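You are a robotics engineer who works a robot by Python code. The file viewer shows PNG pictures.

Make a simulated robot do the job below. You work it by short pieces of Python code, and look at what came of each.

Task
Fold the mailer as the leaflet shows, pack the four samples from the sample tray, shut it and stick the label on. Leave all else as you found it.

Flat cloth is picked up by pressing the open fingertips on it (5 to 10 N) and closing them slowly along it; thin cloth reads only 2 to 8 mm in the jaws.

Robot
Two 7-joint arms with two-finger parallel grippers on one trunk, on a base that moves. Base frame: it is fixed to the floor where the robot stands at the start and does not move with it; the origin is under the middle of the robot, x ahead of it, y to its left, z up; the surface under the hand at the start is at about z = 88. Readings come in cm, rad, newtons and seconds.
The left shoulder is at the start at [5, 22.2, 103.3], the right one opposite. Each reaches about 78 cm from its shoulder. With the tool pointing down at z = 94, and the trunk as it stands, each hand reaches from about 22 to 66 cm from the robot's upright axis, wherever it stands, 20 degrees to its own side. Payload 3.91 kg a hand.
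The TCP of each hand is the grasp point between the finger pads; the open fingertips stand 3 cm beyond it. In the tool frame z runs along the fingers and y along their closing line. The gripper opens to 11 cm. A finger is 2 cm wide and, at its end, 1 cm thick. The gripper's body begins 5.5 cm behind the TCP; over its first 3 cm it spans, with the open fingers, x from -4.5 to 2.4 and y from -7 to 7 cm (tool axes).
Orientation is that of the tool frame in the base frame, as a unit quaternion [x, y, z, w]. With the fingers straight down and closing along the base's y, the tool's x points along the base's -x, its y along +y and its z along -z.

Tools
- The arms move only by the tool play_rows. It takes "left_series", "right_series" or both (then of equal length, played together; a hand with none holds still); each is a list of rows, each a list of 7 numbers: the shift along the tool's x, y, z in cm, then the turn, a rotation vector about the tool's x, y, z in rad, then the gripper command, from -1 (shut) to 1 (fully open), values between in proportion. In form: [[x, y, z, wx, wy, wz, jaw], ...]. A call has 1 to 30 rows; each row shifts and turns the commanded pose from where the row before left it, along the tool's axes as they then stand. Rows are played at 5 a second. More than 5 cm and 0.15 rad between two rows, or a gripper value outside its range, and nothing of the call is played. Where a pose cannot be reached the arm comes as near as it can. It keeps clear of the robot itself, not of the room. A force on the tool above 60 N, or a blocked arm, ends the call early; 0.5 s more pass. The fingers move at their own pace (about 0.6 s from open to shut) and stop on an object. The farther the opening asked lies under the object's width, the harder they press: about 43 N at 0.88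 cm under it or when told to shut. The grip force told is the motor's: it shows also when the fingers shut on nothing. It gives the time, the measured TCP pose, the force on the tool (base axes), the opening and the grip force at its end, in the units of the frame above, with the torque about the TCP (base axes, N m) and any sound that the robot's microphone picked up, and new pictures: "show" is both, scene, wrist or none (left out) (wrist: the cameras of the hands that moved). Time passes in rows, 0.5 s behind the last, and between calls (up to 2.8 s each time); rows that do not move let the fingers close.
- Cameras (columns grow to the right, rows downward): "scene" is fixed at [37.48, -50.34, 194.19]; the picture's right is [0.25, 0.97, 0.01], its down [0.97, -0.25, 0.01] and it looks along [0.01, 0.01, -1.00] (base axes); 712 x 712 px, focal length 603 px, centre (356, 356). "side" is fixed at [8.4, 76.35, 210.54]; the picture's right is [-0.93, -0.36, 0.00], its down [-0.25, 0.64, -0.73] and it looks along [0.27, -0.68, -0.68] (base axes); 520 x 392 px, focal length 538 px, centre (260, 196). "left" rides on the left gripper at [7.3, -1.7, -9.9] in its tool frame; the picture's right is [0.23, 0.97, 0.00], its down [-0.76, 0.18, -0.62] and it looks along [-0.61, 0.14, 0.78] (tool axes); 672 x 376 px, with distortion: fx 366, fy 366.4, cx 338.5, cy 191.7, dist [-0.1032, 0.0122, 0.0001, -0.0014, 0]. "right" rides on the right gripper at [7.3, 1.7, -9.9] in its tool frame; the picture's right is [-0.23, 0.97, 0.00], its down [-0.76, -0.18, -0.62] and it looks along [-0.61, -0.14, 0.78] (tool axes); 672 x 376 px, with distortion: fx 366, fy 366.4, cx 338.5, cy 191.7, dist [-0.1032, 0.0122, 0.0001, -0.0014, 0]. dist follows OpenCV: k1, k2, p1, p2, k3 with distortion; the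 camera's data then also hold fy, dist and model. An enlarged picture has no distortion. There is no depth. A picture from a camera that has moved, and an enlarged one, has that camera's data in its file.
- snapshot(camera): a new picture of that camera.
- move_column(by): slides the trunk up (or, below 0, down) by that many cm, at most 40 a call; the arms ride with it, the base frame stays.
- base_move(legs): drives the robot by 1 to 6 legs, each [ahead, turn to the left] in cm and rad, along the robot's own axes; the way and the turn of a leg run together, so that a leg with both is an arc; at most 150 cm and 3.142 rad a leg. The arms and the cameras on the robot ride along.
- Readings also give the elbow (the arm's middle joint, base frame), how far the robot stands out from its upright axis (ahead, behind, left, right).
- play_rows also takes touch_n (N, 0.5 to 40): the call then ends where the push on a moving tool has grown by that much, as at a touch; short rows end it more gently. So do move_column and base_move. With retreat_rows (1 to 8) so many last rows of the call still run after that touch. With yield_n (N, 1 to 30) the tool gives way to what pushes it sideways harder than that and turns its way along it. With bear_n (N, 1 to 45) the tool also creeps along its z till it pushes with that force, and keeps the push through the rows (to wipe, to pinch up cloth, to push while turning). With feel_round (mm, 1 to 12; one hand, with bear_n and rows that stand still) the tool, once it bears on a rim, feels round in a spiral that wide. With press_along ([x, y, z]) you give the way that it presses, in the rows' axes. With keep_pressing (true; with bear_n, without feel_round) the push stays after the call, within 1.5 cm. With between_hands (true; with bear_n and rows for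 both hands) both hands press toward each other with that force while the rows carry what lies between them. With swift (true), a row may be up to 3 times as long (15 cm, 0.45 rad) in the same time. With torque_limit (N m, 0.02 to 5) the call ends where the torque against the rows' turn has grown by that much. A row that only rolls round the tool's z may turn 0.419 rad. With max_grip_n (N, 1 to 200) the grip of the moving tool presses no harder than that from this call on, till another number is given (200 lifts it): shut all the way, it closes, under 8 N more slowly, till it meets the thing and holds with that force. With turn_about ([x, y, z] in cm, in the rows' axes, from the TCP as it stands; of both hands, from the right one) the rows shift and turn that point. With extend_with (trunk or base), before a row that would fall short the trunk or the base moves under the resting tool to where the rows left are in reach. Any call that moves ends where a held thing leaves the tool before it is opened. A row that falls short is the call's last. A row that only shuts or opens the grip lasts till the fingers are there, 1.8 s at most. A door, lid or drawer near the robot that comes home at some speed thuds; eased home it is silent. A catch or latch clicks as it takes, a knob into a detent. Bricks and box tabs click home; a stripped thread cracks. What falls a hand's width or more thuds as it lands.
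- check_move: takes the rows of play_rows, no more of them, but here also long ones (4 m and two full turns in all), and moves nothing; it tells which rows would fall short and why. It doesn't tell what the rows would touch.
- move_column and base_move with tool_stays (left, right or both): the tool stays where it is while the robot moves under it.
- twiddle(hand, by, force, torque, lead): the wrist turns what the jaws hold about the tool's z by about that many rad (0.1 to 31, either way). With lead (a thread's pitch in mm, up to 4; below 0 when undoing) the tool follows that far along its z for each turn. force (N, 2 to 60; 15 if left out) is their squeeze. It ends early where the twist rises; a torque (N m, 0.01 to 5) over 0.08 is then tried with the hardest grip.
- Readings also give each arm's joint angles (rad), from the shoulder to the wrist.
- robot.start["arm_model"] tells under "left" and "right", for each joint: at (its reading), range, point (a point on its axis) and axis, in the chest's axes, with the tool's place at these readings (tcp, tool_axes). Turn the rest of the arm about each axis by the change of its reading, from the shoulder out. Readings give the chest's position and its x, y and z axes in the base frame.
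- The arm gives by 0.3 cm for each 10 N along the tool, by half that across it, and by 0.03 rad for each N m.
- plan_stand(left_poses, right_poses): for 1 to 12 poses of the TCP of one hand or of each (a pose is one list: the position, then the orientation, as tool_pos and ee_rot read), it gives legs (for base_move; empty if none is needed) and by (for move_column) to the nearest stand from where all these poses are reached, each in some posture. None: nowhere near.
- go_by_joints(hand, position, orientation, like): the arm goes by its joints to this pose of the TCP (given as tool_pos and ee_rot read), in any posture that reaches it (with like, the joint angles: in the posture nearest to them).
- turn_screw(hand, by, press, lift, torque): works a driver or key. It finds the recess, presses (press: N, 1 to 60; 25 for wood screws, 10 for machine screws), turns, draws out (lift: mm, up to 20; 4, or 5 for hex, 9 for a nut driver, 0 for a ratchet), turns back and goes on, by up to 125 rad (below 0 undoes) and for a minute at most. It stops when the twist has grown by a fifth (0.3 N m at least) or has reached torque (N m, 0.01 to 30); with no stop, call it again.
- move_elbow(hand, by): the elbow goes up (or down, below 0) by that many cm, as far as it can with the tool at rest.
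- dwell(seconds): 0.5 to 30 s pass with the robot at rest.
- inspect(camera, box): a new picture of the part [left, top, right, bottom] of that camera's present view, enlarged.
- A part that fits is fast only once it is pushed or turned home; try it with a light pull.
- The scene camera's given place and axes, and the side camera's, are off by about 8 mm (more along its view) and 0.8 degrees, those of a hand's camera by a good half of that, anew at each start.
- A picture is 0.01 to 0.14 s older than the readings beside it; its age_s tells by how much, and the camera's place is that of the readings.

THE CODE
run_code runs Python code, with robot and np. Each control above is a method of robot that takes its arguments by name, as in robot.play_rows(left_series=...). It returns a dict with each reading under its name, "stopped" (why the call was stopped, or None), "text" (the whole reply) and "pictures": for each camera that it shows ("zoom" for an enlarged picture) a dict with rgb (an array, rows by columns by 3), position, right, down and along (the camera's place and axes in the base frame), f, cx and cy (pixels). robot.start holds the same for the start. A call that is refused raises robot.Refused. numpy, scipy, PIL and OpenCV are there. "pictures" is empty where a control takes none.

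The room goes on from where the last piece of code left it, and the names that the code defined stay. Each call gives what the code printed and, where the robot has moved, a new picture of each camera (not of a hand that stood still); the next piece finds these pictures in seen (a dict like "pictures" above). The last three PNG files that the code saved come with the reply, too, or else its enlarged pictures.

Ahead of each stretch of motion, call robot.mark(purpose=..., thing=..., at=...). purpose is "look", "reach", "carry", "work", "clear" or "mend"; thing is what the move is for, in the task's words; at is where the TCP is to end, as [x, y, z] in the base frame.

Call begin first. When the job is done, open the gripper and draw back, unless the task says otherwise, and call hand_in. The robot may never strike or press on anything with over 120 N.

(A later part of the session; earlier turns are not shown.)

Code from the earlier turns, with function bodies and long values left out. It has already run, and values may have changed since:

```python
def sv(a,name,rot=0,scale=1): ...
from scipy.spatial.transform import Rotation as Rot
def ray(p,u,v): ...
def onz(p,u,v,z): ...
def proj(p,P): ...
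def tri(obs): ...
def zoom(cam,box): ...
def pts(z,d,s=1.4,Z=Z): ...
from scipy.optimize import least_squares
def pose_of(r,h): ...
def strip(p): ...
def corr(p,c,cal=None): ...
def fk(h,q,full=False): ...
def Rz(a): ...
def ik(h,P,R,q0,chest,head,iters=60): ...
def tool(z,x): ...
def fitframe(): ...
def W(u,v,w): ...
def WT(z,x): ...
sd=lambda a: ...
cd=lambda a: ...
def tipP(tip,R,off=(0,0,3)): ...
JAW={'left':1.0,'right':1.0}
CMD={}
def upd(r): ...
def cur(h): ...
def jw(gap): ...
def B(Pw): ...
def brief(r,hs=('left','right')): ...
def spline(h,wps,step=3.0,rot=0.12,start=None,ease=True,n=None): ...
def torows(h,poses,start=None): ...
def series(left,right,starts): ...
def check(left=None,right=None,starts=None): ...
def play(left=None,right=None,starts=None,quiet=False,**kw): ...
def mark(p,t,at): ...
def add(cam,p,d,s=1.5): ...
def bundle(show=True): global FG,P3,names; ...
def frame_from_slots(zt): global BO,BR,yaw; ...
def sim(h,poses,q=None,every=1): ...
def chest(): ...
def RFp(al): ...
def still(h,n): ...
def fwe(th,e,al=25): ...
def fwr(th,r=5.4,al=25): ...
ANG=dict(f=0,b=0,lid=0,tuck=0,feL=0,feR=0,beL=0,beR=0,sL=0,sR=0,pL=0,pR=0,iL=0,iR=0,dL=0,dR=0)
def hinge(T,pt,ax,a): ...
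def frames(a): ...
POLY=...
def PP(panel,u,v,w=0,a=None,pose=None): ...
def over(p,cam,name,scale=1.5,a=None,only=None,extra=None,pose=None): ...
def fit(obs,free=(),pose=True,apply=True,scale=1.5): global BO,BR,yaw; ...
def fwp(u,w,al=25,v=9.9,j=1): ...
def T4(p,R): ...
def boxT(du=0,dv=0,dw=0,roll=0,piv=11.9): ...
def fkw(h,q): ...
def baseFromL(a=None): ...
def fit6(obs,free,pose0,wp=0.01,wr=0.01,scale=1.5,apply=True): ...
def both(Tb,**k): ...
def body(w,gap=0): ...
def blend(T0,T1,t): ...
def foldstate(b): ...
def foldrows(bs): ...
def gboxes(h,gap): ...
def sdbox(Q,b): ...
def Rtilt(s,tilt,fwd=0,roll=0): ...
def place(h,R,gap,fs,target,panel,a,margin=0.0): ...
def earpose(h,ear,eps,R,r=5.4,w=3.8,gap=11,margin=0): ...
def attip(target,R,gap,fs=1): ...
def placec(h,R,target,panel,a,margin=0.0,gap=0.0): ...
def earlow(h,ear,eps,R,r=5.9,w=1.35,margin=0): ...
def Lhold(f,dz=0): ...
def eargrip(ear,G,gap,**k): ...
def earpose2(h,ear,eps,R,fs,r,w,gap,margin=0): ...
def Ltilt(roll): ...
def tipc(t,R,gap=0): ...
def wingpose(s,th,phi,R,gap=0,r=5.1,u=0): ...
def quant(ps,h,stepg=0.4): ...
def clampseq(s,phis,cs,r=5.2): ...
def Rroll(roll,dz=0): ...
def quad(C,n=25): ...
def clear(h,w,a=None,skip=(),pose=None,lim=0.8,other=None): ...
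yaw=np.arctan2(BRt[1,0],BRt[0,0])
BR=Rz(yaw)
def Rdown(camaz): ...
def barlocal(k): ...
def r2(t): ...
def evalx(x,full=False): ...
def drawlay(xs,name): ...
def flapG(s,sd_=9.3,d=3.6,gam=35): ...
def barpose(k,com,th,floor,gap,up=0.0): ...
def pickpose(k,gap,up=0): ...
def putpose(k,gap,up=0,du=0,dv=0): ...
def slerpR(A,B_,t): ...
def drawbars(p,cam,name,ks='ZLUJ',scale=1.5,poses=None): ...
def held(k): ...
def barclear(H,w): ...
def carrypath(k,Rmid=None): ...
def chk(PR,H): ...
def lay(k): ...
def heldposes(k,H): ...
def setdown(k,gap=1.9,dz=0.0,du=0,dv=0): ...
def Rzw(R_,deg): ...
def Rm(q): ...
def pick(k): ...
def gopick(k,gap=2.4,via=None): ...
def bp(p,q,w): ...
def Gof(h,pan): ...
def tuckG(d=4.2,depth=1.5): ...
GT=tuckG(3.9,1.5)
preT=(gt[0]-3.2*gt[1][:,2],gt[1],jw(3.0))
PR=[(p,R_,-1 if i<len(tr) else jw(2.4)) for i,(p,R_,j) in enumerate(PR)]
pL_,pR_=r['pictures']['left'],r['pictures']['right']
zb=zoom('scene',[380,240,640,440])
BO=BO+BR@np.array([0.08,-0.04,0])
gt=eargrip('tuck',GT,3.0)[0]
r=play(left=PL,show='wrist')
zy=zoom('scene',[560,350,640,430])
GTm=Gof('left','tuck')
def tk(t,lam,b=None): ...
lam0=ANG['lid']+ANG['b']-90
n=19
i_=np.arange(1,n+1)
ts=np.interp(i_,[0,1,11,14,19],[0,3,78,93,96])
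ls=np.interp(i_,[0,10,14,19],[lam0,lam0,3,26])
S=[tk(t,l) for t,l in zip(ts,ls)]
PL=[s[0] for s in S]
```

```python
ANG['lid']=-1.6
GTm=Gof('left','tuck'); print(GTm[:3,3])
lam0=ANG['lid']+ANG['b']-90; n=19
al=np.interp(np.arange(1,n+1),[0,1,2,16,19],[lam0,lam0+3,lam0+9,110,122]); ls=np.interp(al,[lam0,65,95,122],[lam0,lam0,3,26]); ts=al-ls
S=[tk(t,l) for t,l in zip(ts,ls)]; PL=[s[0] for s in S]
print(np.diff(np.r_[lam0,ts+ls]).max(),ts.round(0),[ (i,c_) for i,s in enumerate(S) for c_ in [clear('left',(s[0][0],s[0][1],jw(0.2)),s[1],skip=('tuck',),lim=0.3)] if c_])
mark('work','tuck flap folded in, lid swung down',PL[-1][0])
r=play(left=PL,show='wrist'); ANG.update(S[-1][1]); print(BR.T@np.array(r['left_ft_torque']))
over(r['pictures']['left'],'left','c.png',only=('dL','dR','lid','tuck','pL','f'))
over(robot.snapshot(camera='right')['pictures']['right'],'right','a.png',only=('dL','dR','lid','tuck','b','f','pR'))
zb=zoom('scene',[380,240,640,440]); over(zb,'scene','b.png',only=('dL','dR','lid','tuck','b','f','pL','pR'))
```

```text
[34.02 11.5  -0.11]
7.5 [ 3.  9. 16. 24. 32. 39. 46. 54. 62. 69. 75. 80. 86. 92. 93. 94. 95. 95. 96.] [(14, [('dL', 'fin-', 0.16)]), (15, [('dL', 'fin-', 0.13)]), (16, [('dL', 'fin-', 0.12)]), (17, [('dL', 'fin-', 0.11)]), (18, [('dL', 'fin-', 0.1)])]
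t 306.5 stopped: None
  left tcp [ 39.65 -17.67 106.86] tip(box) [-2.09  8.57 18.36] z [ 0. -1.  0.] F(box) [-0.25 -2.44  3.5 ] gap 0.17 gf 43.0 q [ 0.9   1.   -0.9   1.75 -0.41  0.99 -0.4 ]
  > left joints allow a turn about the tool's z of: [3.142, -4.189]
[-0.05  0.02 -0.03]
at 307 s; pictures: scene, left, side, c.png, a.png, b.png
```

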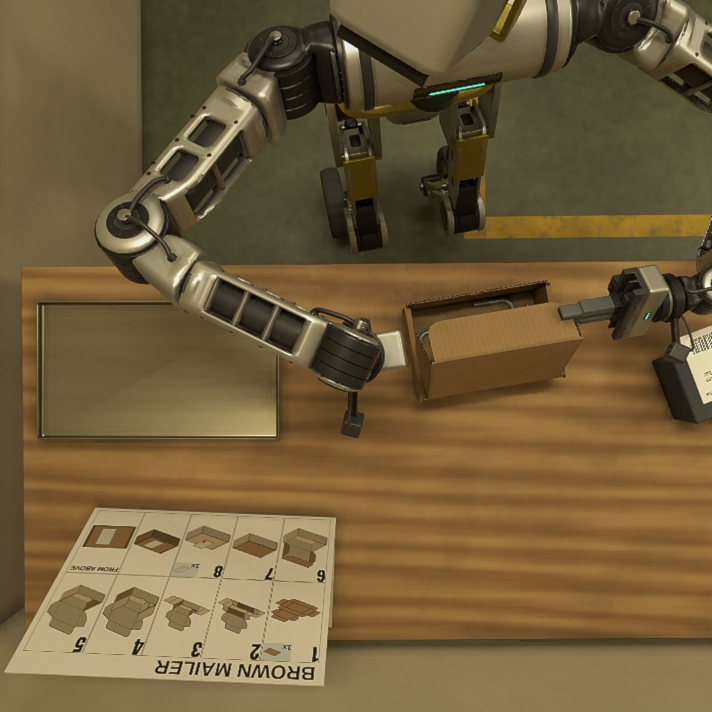

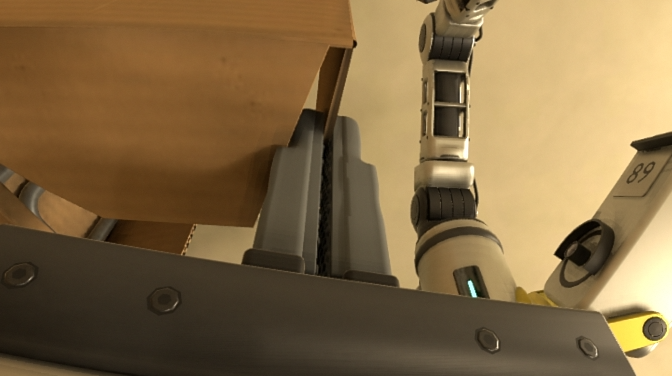

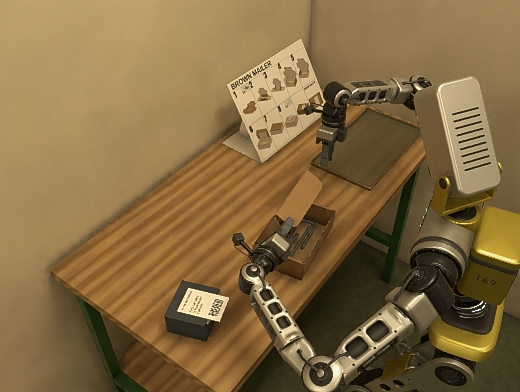

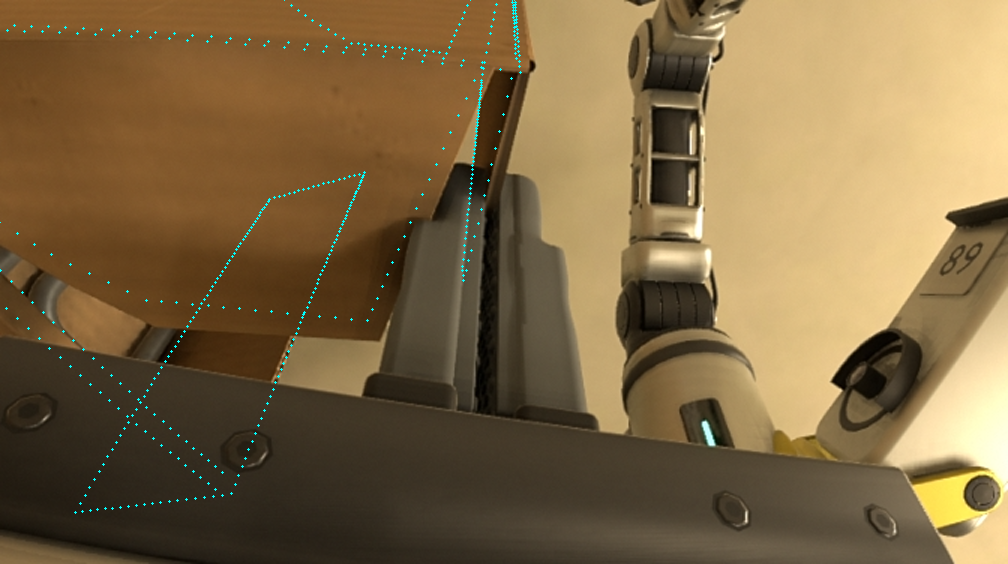

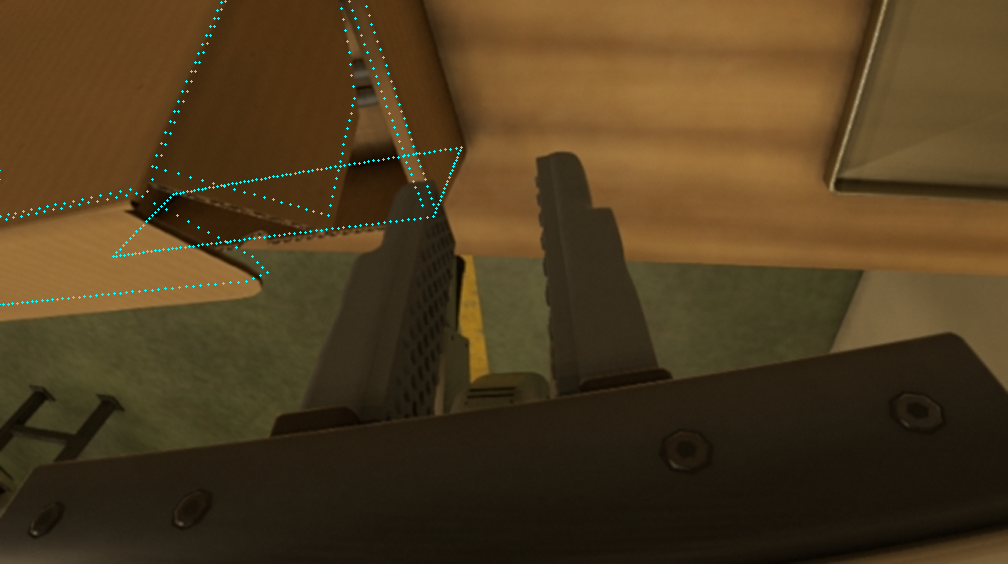

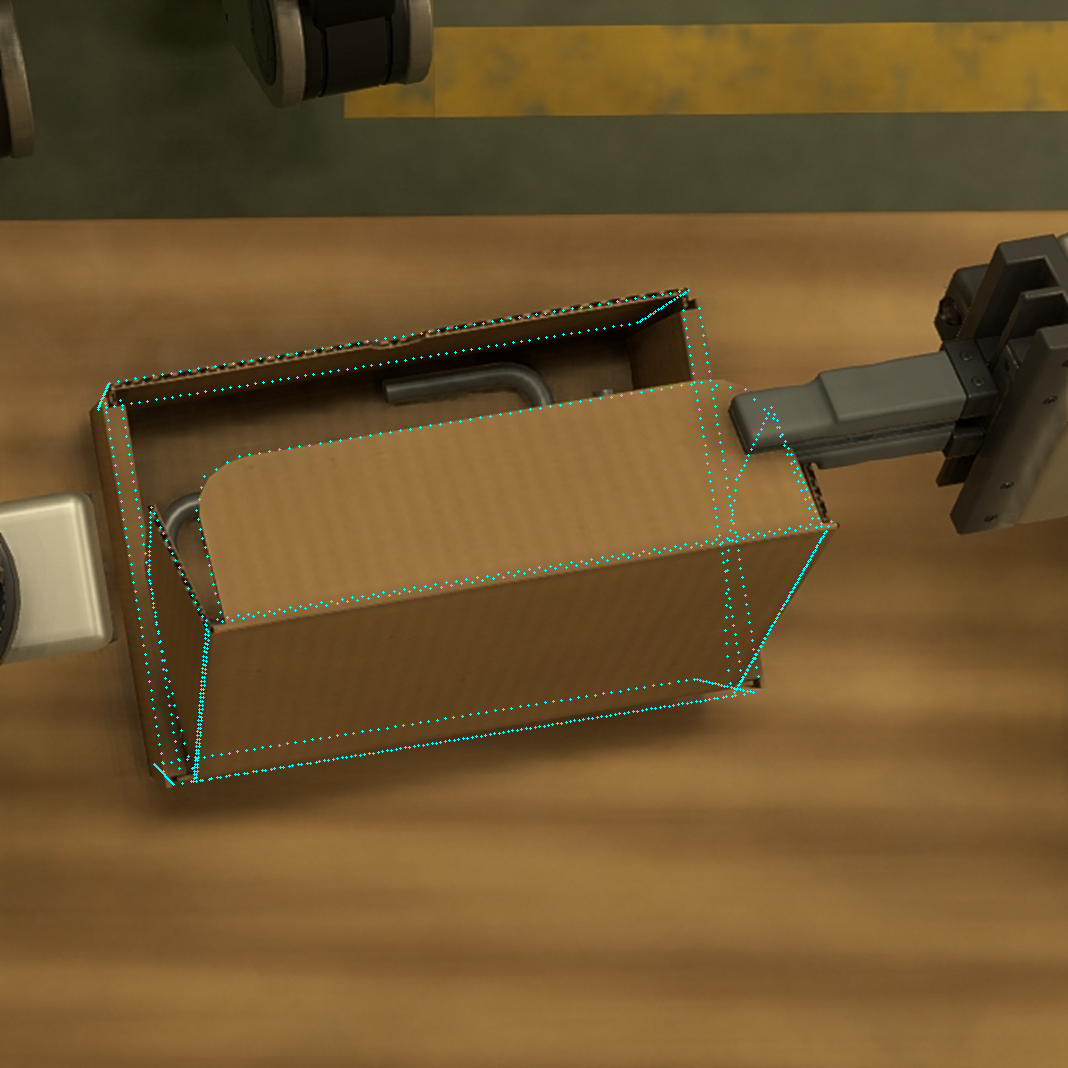

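```python
zx=zoom('scene',[395,345,445,405]); sv(np.clip(zx['rgb']*1.8,0,255),'a.png',0,1.2)
S=[tk(t,l,b) for t,l,b in zip(np.linspace(96,98,10),np.linspace(29,61,10),np.linspace(87.7,88.3,10))]; PL=[s[0] for s in S]
r=play(left=PL,starts={'left':CMD['left']},touch_n=9,show='wrist'); print(BR.T@np.array(r['left_ft_torque']))
if not r['stopped']: ANG.update(S[-1][1]); ANG.update(dL=88,dR=88)
print(B(cur('left')[0]),B(PL[-1][0]))
over(r['pictures']['left'],'left','c.png',only=('dL','lid','tuck','pL','f'))
zb=zoom('scene',[380,240,640,440]); sv(zb['rgb'],'b.png',0,1.5)
```

```text
t 308.0 stopped: stopped in row 3 (left hand): the force on the tool changed by as much as was asked; the commanded pose now lies on the row's line, as far along as the tool got
  left tcp [ 38.87 -17.6  106.16] tip(box) [-2.86  8.56 17.66] z [ 0.01 -1.    0.  ] F(box) [ 1.42 -2.06 -0.5 ] gap 0.17 gf 43.1 q [ 0.85  1.02 -0.87  1.78 -0.42  0.98 -0.51]
  > left joints allow a turn about the tool's z of: [2.967, -4.363]
  > stopped in row 3 (left hand): the force on the tool changed by as much as was asked; the commanded pose now lies on the row's line, as far along as the tool got
[-0.02  0.2   0.07]
[-2.89 11.56 17.66] [-6.59 11.5  10.67]
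at 308 s; pictures: scene, left, side, a.png, c.png, b.png
```

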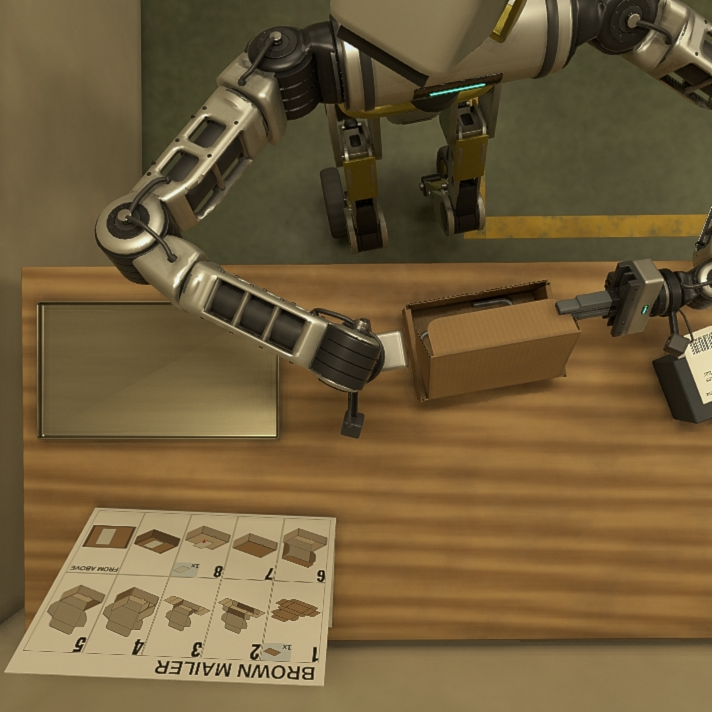

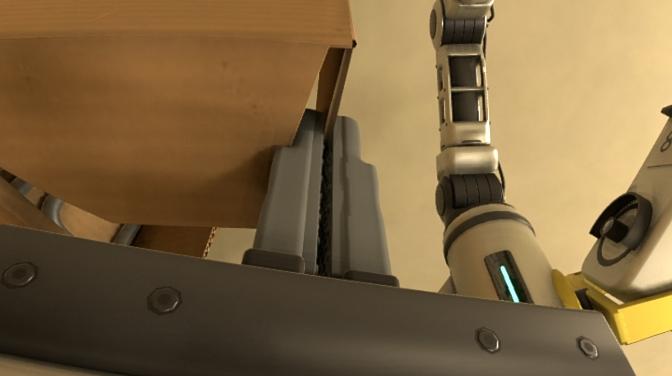

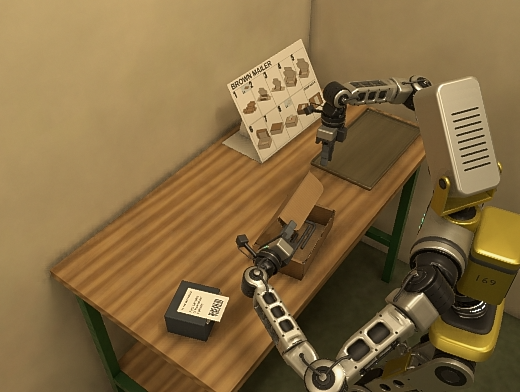

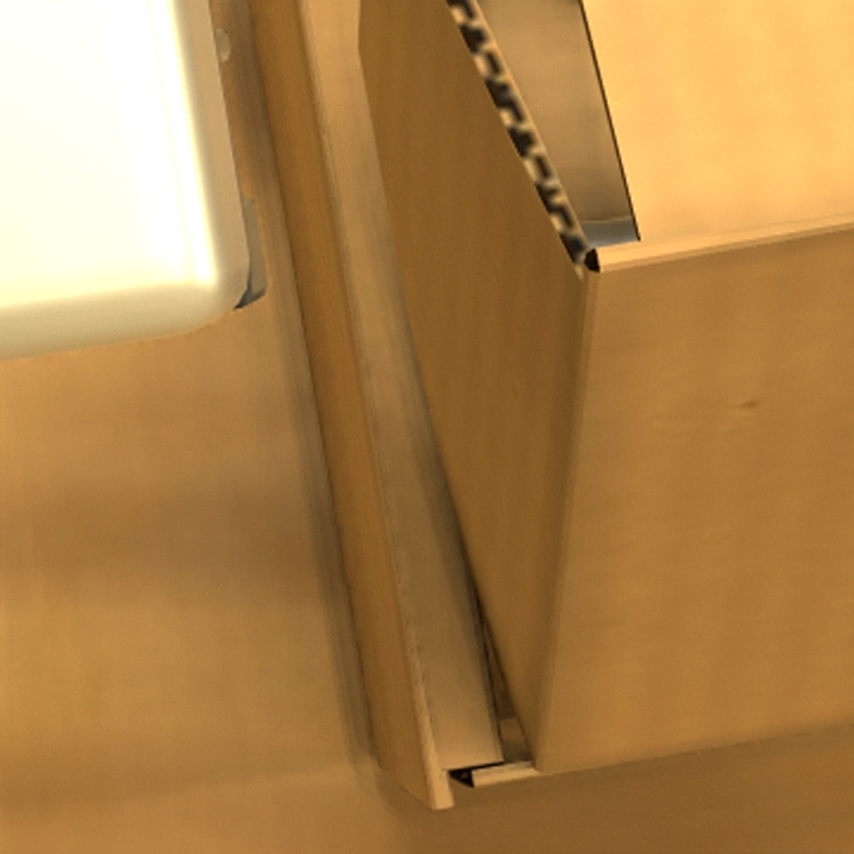

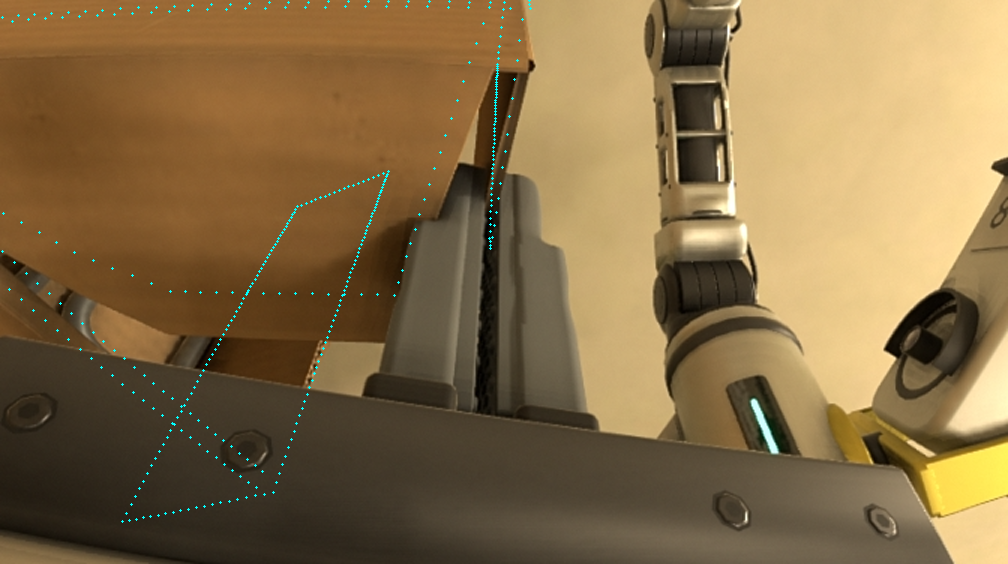

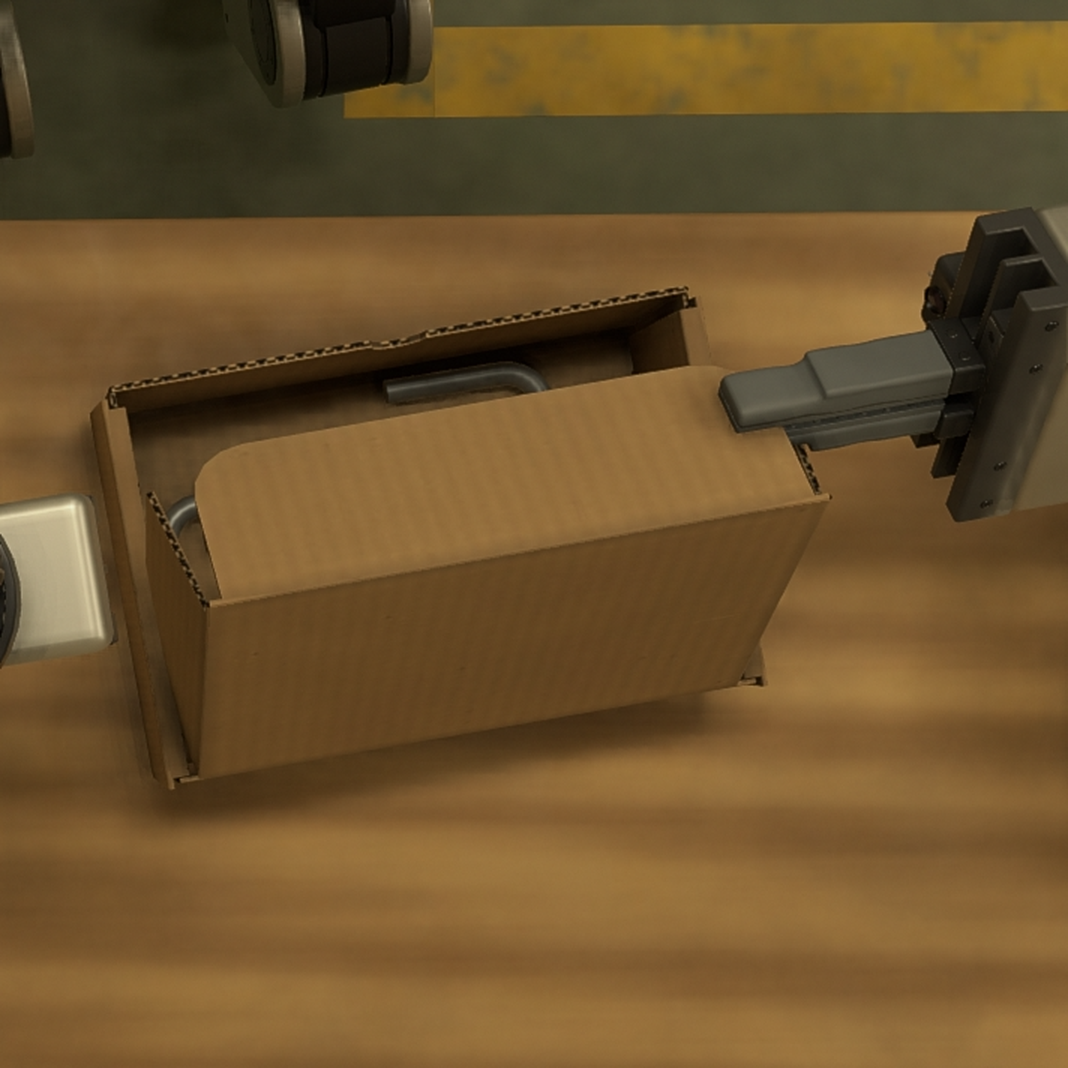

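```python
zx=zoom('scene',[395,335,455,405]); sv(np.clip(zx['rgb']*1.8,0,255),'a.png',0,1.5)
zr=zoom('right',[170,0,330,130]); sv(np.clip(zr['rgb']*1.8,0,255),'b.png',0,1.5)
zl=zoom('left',[0,110,200,260]); sv(np.clip(zl['rgb']*1.6,0,255),'c.png',0,1.5)
```

```text
at 308 s; pictures: a.png, b.png, c.png
```

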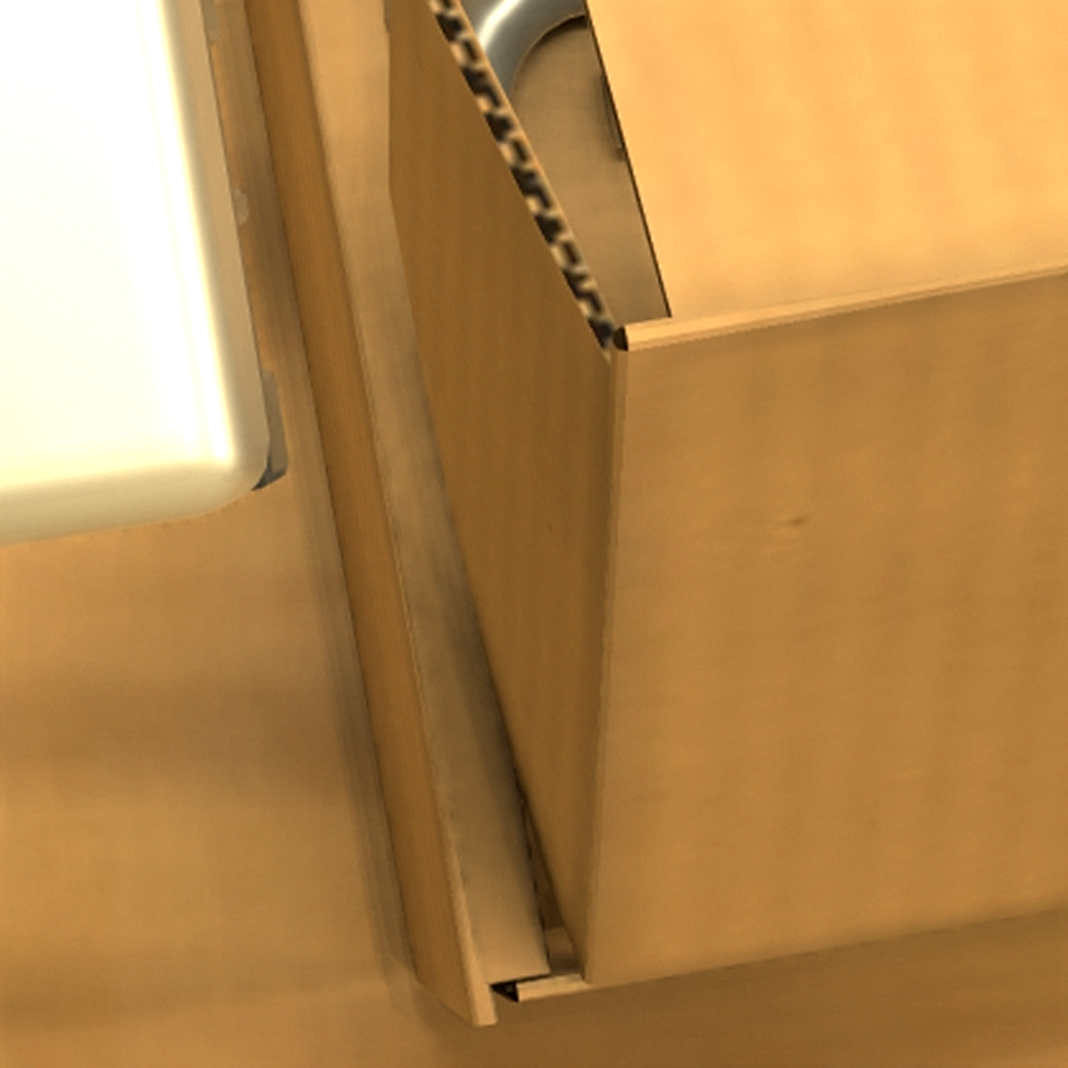

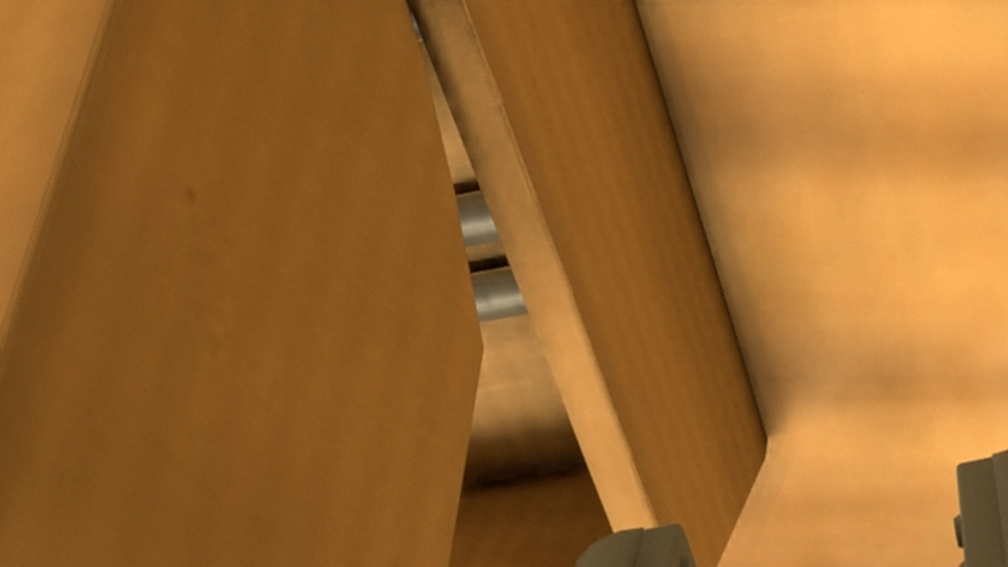

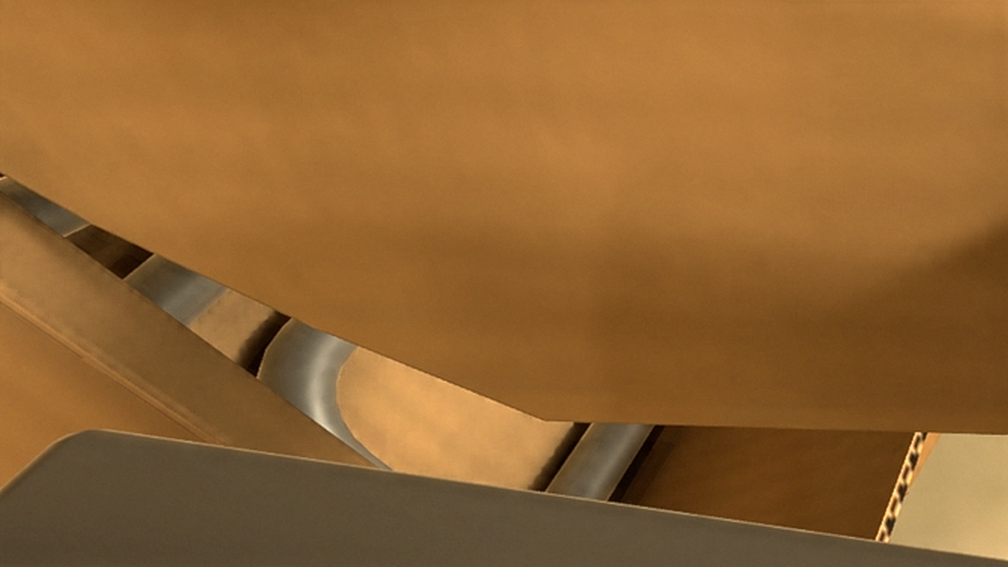

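```python
def fitz(obs,free,apply=True,wp=0.001):
    global BO,BR,yaw
    def unpack(x):
        a=dict(ANG); a.update(zip(free,x[3:])); return a,(BO+np.r_[x[:2],0],Rz(yaw+np.radians(x[2])))
    def res(x):
        a,ps=unpack(x); F=frames(a); r=[]
        for cam,p,pan,u,v,z,px,py in obs:
            c=corr(p,cam); X=ps[0]+ps[1]@(F[pan]@np.array([u,v,z,1.]))[:3]
            r+=list((proj(c,X)[0]-np.array([px,py])/1.5)/p['f']*np.linalg.norm(X-c['position']))
        return np.r_[r,x[:3]*wp,(x[3:]-[ANG[k] for k in free])*1e-4]
    s=least_squares(res,np.r_[0,0,0,[ANG[k] for k in free]]); a,ps=unpack(s.x)
    print('shift',s.x[:3],{k:round(float(a[k]),1) for k in free},'res',s.fun[:2*len(obs)])
    if apply: ANG.update(a); BO,BR=ps; yaw=yaw+np.radians(s.x[2])
plf=r['pictures']['left']
obs=[('scene',zb,'f',-14.96,11.6,-0.11,686,290),('scene',zb,'f',-14.96,-11.6,-0.11,110,390),
('scene',zb,'lid',29.97,-10.78,-0.18,212,604),('scene',zb,'lid',29.97,10.78,-0.18,829,496),
('scene',zb,'b',15.03,-11.6,-0.11,175,780),('scene',zb,'b',15.03,11.6,-0.11,757,681),
('scene',zb,'sR',7.79,-19.22,-0.11,170,788),('scene',zb,'sL',7.79,19.22,-0.11,765,686),('scene',zb,'sL',-7.79,19.22,-0.11,696,297),
('scene',zb,'dR',27.02,-17.08,-0.11,149,493),('scene',zx,'dR',21.52,-17.08,-0.22,389,188),('right',zr,'dR',21.52,-17.08,-0.22,482,345),
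('left',zl,'dL',21.52,17.08,-0.22,545,420),('left',plf,'lid',29.97,10.78,-0.11,528,68),('scene',zb,'tuck',36.6,-8.3,-0.22,245,444),('scene',zb,'tuck',36.6,8.3,-0.22,690,366)]
fitz(obs,('f','b','lid','tuck','dL','dR'))
print(ANG['b']+ANG['lid']-90)
F=frames(ANG)
for k,s in (('dL',1),('dR',-1)): print(k,[ (F[k]@np.array([u,s*v,-0.22,1]))[:3].round(2).tolist() for u,v in POLY['dL'][0][1:6]])
print(Gof('left','tuck')[:3,3],Rot.from_matrix(GT[:3,:3].T@Gof('left','tuck')[:3,:3]).as_rotvec())
```

```text
shift [0.16 0.09 0.67] {'f': 87.0, 'b': 92.6, 'lid': 25.2, 'tuck': 101.5, 'dL': 80.6, 'dR': 83.7} res [ 0.11  0.    0.   -0.02 -0.19 -0.06  0.01 -0.01  0.07 -0.11 -0.04 -0.11  0.03 -0.02  0.03 -0.    0.12  0.    0.02 -0.09  0.02 -0.06 -0.02 -0.37 -0.03 -0.02
  0.29 -0.13 -0.32  0.02  0.13  0.01]
27.74146550086408
dL [[6.34, 11.08, 7.12], [4.77, 11.31, 7.14], [2.81, 11.56, 7.69], [0.84, 11.77, 8.68], [-1.09, 11.94, 10.06]]
dR [[6.33, -11.03, 7.11], [4.75, -11.18, 7.13], [2.78, -11.35, 7.67], [0.8, -11.49, 8.66], [-1.14, -11.61, 10.04]]
[34.32 11.49 -0.06] [-0.   -0.   -0.02]
at 308 s; pictures: none, as the robot has not moved
```

```python
ANG.update(b=91,lid=29,tuck=98,dL=85,dR=83.5)
Rp=WT([0,np.sin(np.radians(35)),-np.cos(np.radians(35))],[1,0,0])
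pf=placec('right',Rp,(-1.0,-11.5,11.6),'dR',dict(ANG,dR=90.5)); print(B(pf[0]),B(pf[0]+2.8*Rp[:,2]))
out=BR@np.array([0,-1.,0])
PR=spline('right',[(pf[0]+out*2.5+np.array([0,0,1]),Rp,jw(0)),(pf[0]+out*0.9,Rp,jw(0))],step=3,rot=0.1)+[(pf[0]+out*d,Rp,jw(0)) for d in (0.5,0.2,0,0)]
PR=[(p,R_,jw(0)) for p,R_,j in PR]
print([(i,c_) for i,w in enumerate(PR) for c_ in [clear('right',w,lim=0.5,other=(*cur('left'),JAW['left']))] if c_])
for lam in (35,42,50,61): print(lam,clear('right',pf,dict(ANG,lid=lam-1,dR=89),lim=0.6))
mark('mend','right side flap of the lid, pressed inside the wall',pf[0])
r=play(right=PR,show='wrist')
zx=zoom('scene',[395,335,455,405]); sv(np.clip(zx['rgb']*1.8,0,255),'a.png',0,1.5)
zl=zoom('left',[0,60,200,260]); sv(np.clip(zl['rgb']*1.6,0,255),'c.png',0,1.5)
```

```text
[ -1.   -13.27  13.89] [ -1.   -11.66  11.6 ]
[(6, [('dR', 'tip-', 0.21)]), (7, [('dR', 'tip-', -0.1)]), (8, [('dR', 'tip-', -0.35)]), (9, [('dR', 'tip-', -0.47)]), (10, [('dR', 'tip-', -0.47)])]
35 [('dR', 'tip-', -0.11)]
42 [('dR', 'tip-', -0.06)]
50 [('dR', 'tip-', -0.06)]
61 [('lid', 'tip-', 0.0), ('dR', 'tip-', -0.04)]
t 310.2 stopped: None
  right tcp [ 38.42 -42.46 102.47] tip(box) [ -1.07 -11.6   11.5 ] z [-0.    0.57 -0.82] F(box) [-1.36 -1.63  0.2 ] gap 0.0 gf 33.4 q [ 1.67  0.9  -1.54  1.8  -1.1   1.18  0.86]
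  > right joints allow a turn about the tool's z of: [2.618, -3.84]
at 310 s; pictures: scene, right, side, a.png, c.png
```

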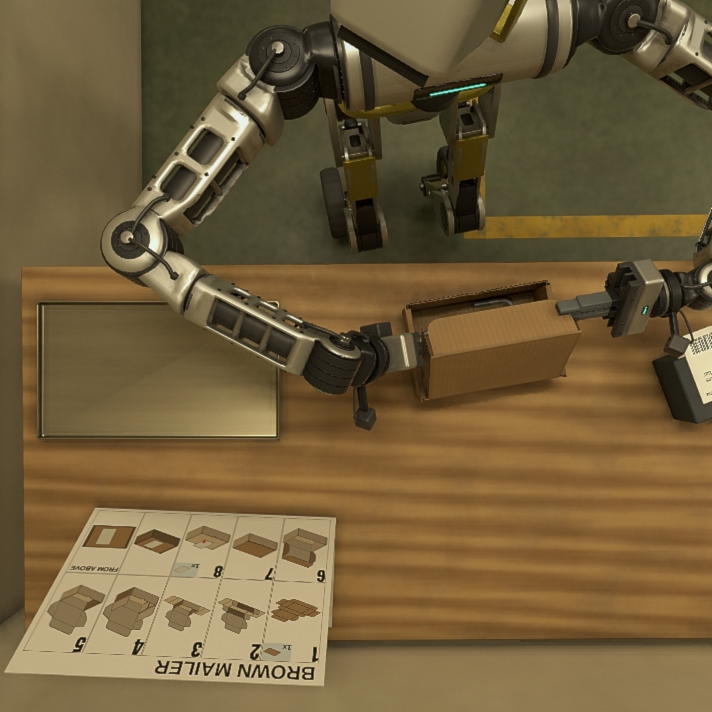

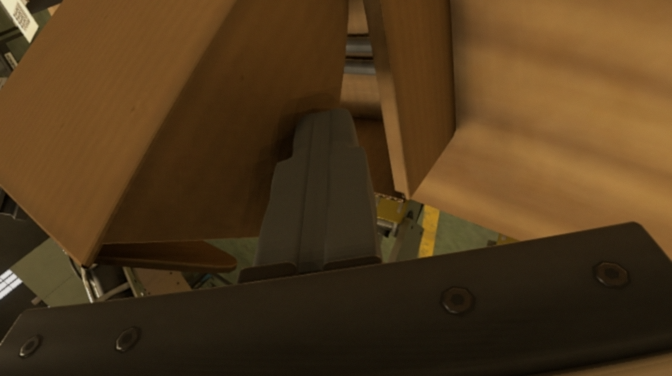

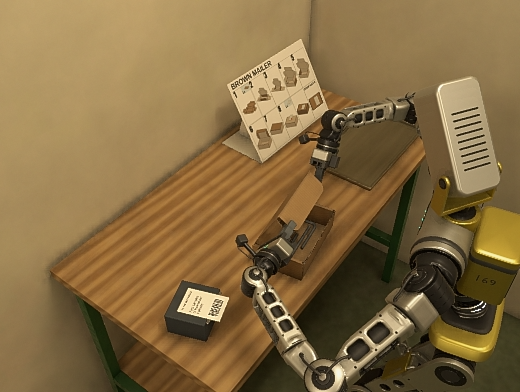

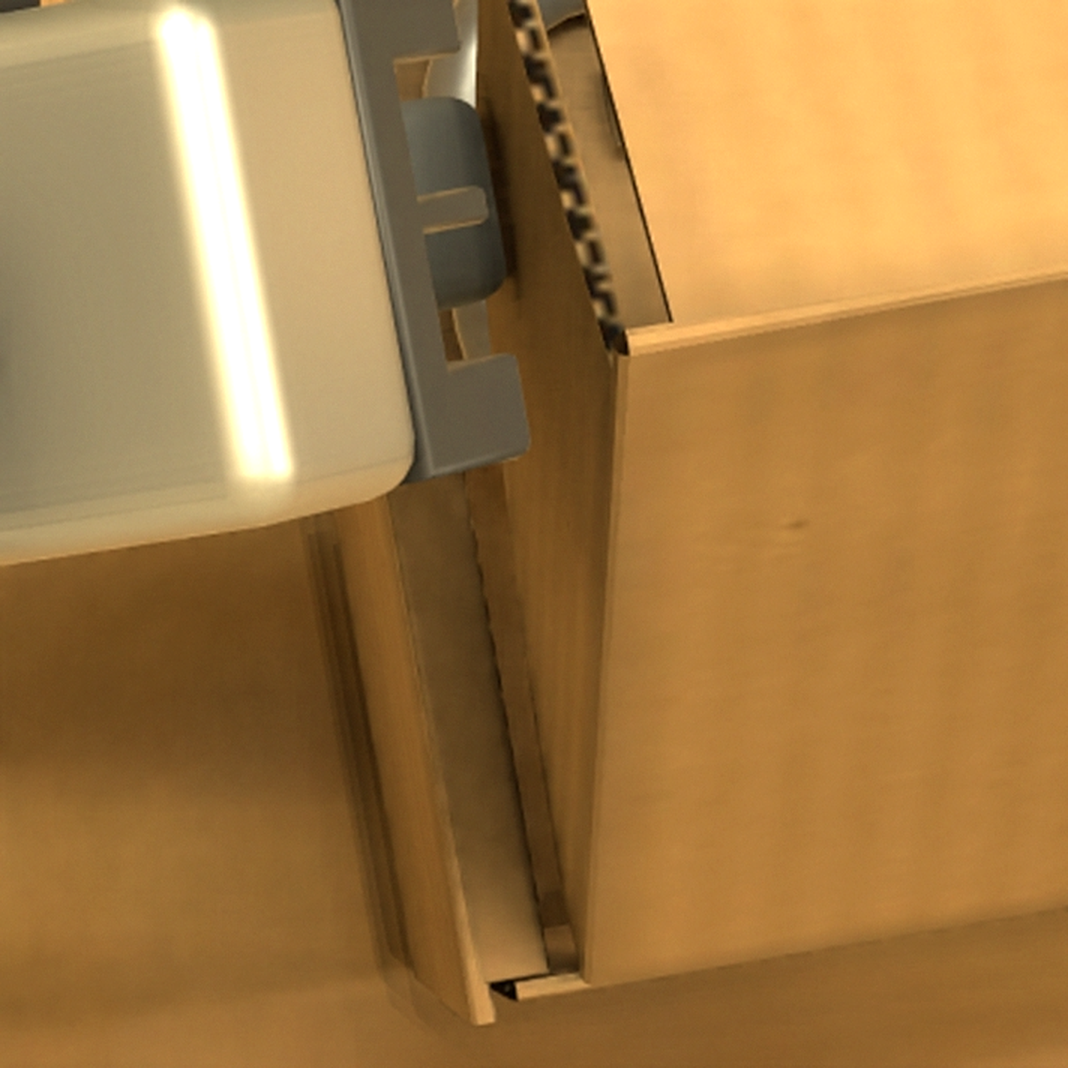

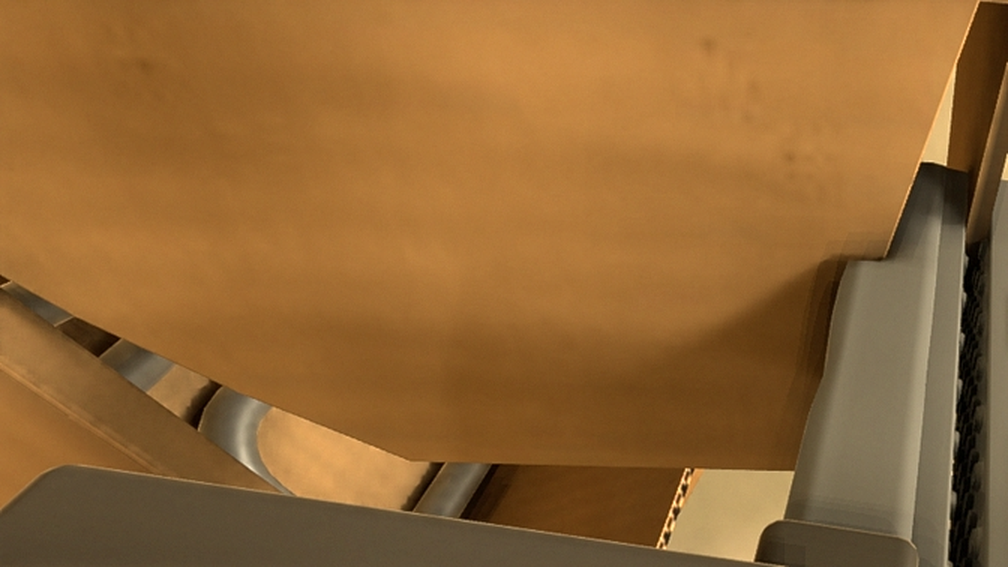

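```python
def solve_tk(b):
    p,R_=cur('left')
    def res(x):
        w=eargrip('tuck',GTm,0,tuck=x[0],lid=x[1],b=b)[0]
        return np.r_[(BR.T@(w[0]-p))[[0,2]],10*(BR.T@Rot.from_matrix(w[1]@R_.T).as_rotvec())[1]]
    s=least_squares(res,[ANG['tuck'],ANG['lid']]); print('b',b,'tuck',s.x[0].round(1),'lam',(s.x[1]+b-90).round(1),s.fun); return s.x
for b in (89,90.5,92): x=solve_tk(b)
x=solve_tk(91.5); ANG.update(b=91.5,tuck=x[0],lid=x[1],dR=91); GTm=Gof('left','tuck'); print(GTm[:3,3])
l0=ANG['lid']+1.5; t0_=ANG['tuck']
S=[tk(t0_,l) for l in np.linspace(l0+1.5,47,8)]; PL=[s[0] for s in S]
mark('work','lid swung down, side flaps inside',PL[-1][0])
r=play(left=PL,touch_n=9,show='wrist'); print(BR.T@np.array(r['left_ft_torque']))
print(B(cur('left')[0]),B(PL[-1][0])); solve_tk(91.5)
zl=zoom('left',[0,60,200,260]); sv(np.clip(zl['rgb']*1.6,0,255),'c.png',0,1.5)
zb=zoom('scene',[380,240,640,440]); sv(zb['rgb'],'b.png',0,1.5)
```

```text
b 89 tuck 98.7 lam 29.7 [-0.02  0.03 -0.01]
b 90.5 tuck 99.5 lam 29.1 [-0.06  0.1  -0.05]
b 92 tuck 100.4 lam 28.4 [-0.09  0.17 -0.08]
b 91.5 tuck 100.1 lam 28.7 [-0.08  0.15 -0.07]
[34.05 11.55  0.06]
t 311.6 stopped: stopped in row 3 (left hand): the force on the tool changed by as much as was asked; the commanded pose now lies on the row's line, as far along as the tool got
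  left tcp [ 38.63 -17.56 105.86] tip(box) [-3.16  8.51 17.35] z [-0.01 -1.   -0.  ] F(box) [-0.13 -0.72  0.  ] gap 0.17 gf 43.5 q [ 0.83  1.02 -0.85  1.79 -0.43  0.98 -0.56]
  > left joints allow a turn about the tool's z of: [2.967, -4.363]
  > stopped in row 3 (left hand): the force on the tool changed by as much as was asked; the commanded pose now lies on the row's line, as far along as the tool got
[0.11 0.36 0.02]
[-3.14 11.51 17.36] [-5.48 11.55 13.89]
b 91.5 tuck 100.7 lam 30.8 [ 0.08 -0.13  0.06]
at 312 s; pictures: scene, left, side, c.png, b.png
```

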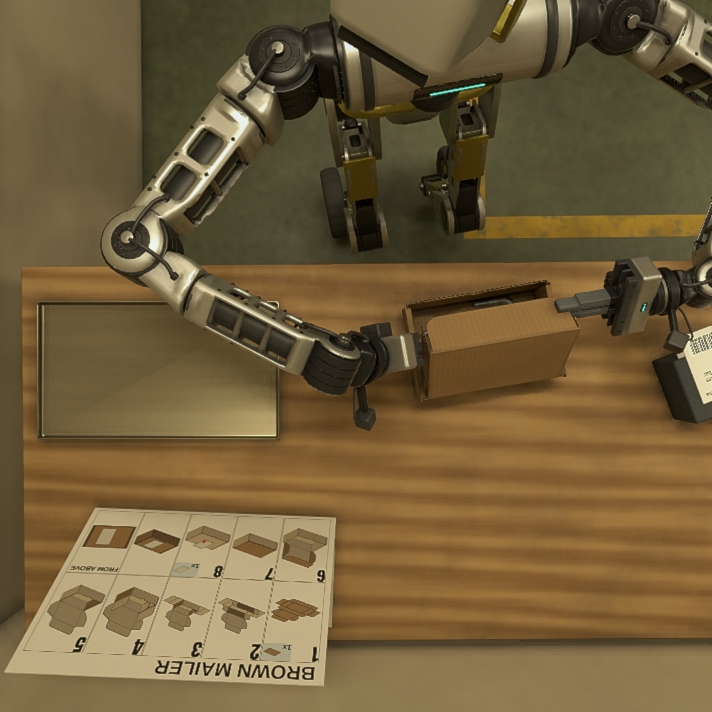

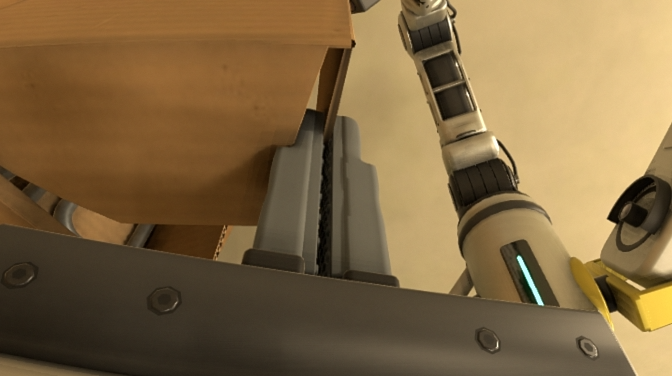

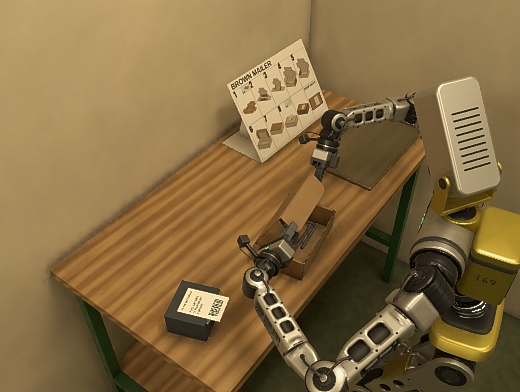

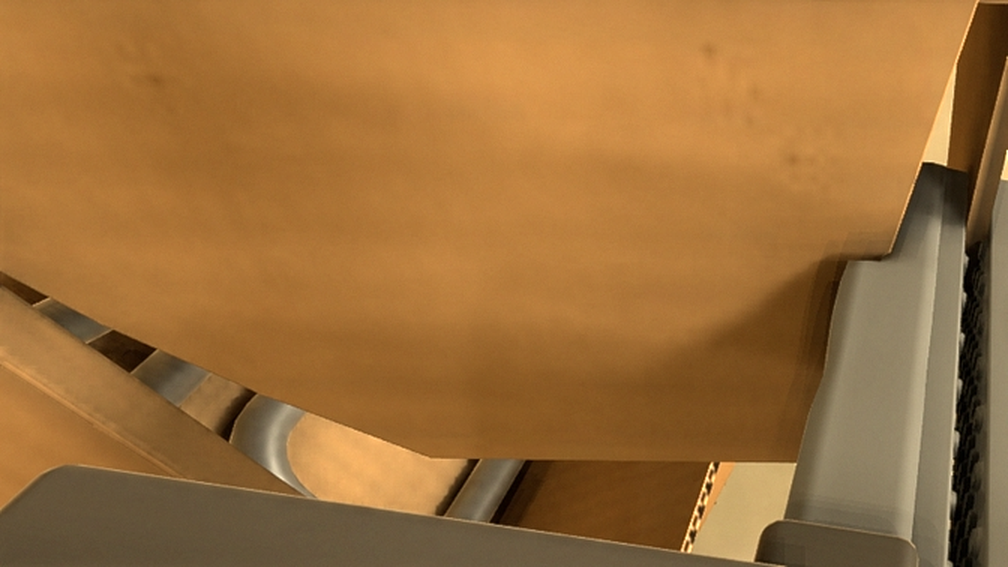

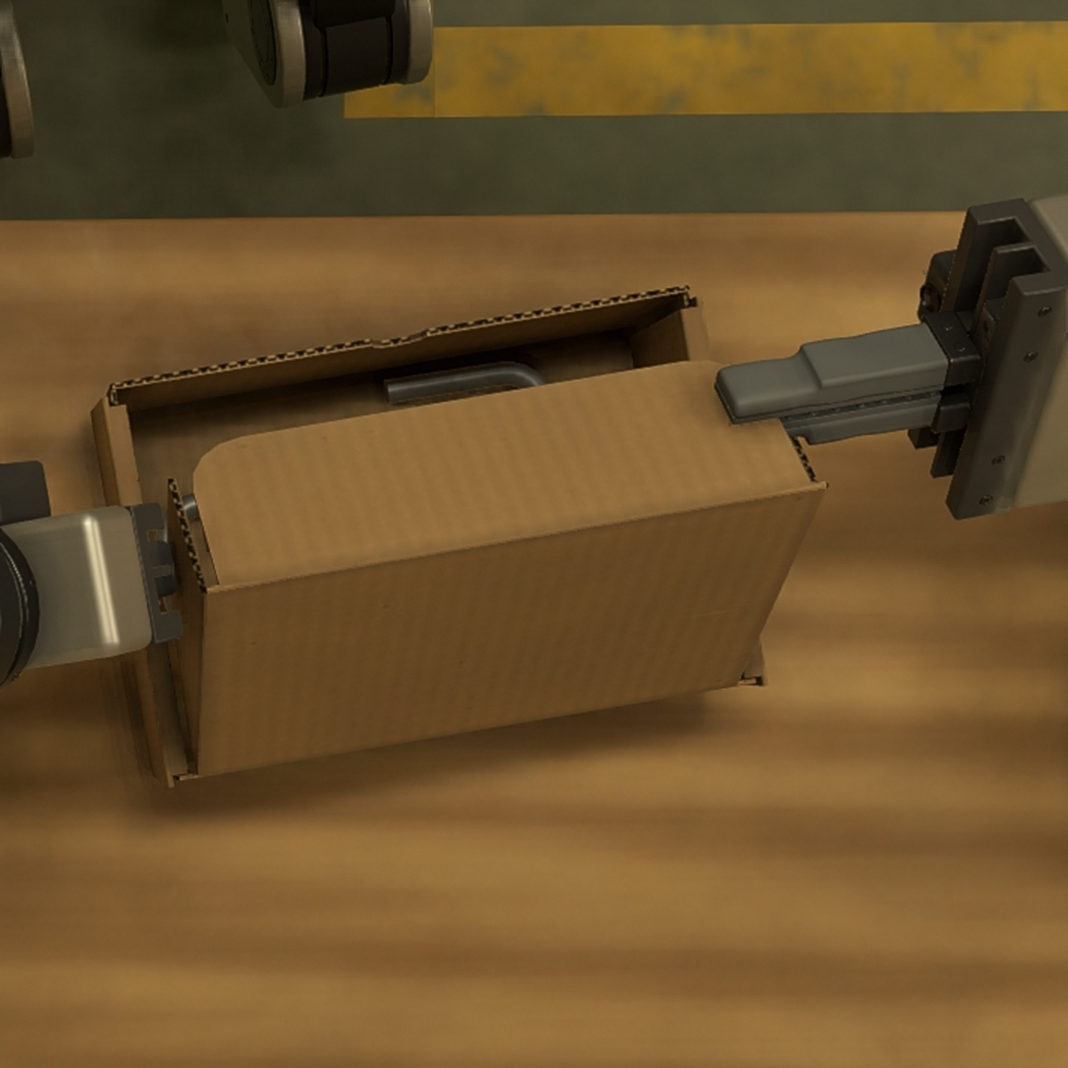

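```python
cs=corr(robot.snapshot(camera='side')['pictures']['side'],'side'); q=proj(cs,W(4.5,11.2,7.5))[0]; print(q)
zs=zoom('side',[q[0]-30,q[1]-25,q[0]+30,q[1]+20]); sv(np.clip(zs['rgb']*1.5,0,255),'a.png',0,2)
zy=zoom('scene',[535,290,605,360]); sv(np.clip(zy['rgb']*1.7,0,255),'b.png',0,1.5)
zl=zoom('left',[230,20,390,200]); sv(np.clip(zl['rgb']*1.6,0,255),'c.png',0,1.5)
```

```text
[263.8  246.57]
at 312 s; pictures: a.png, b.png, c.png
```

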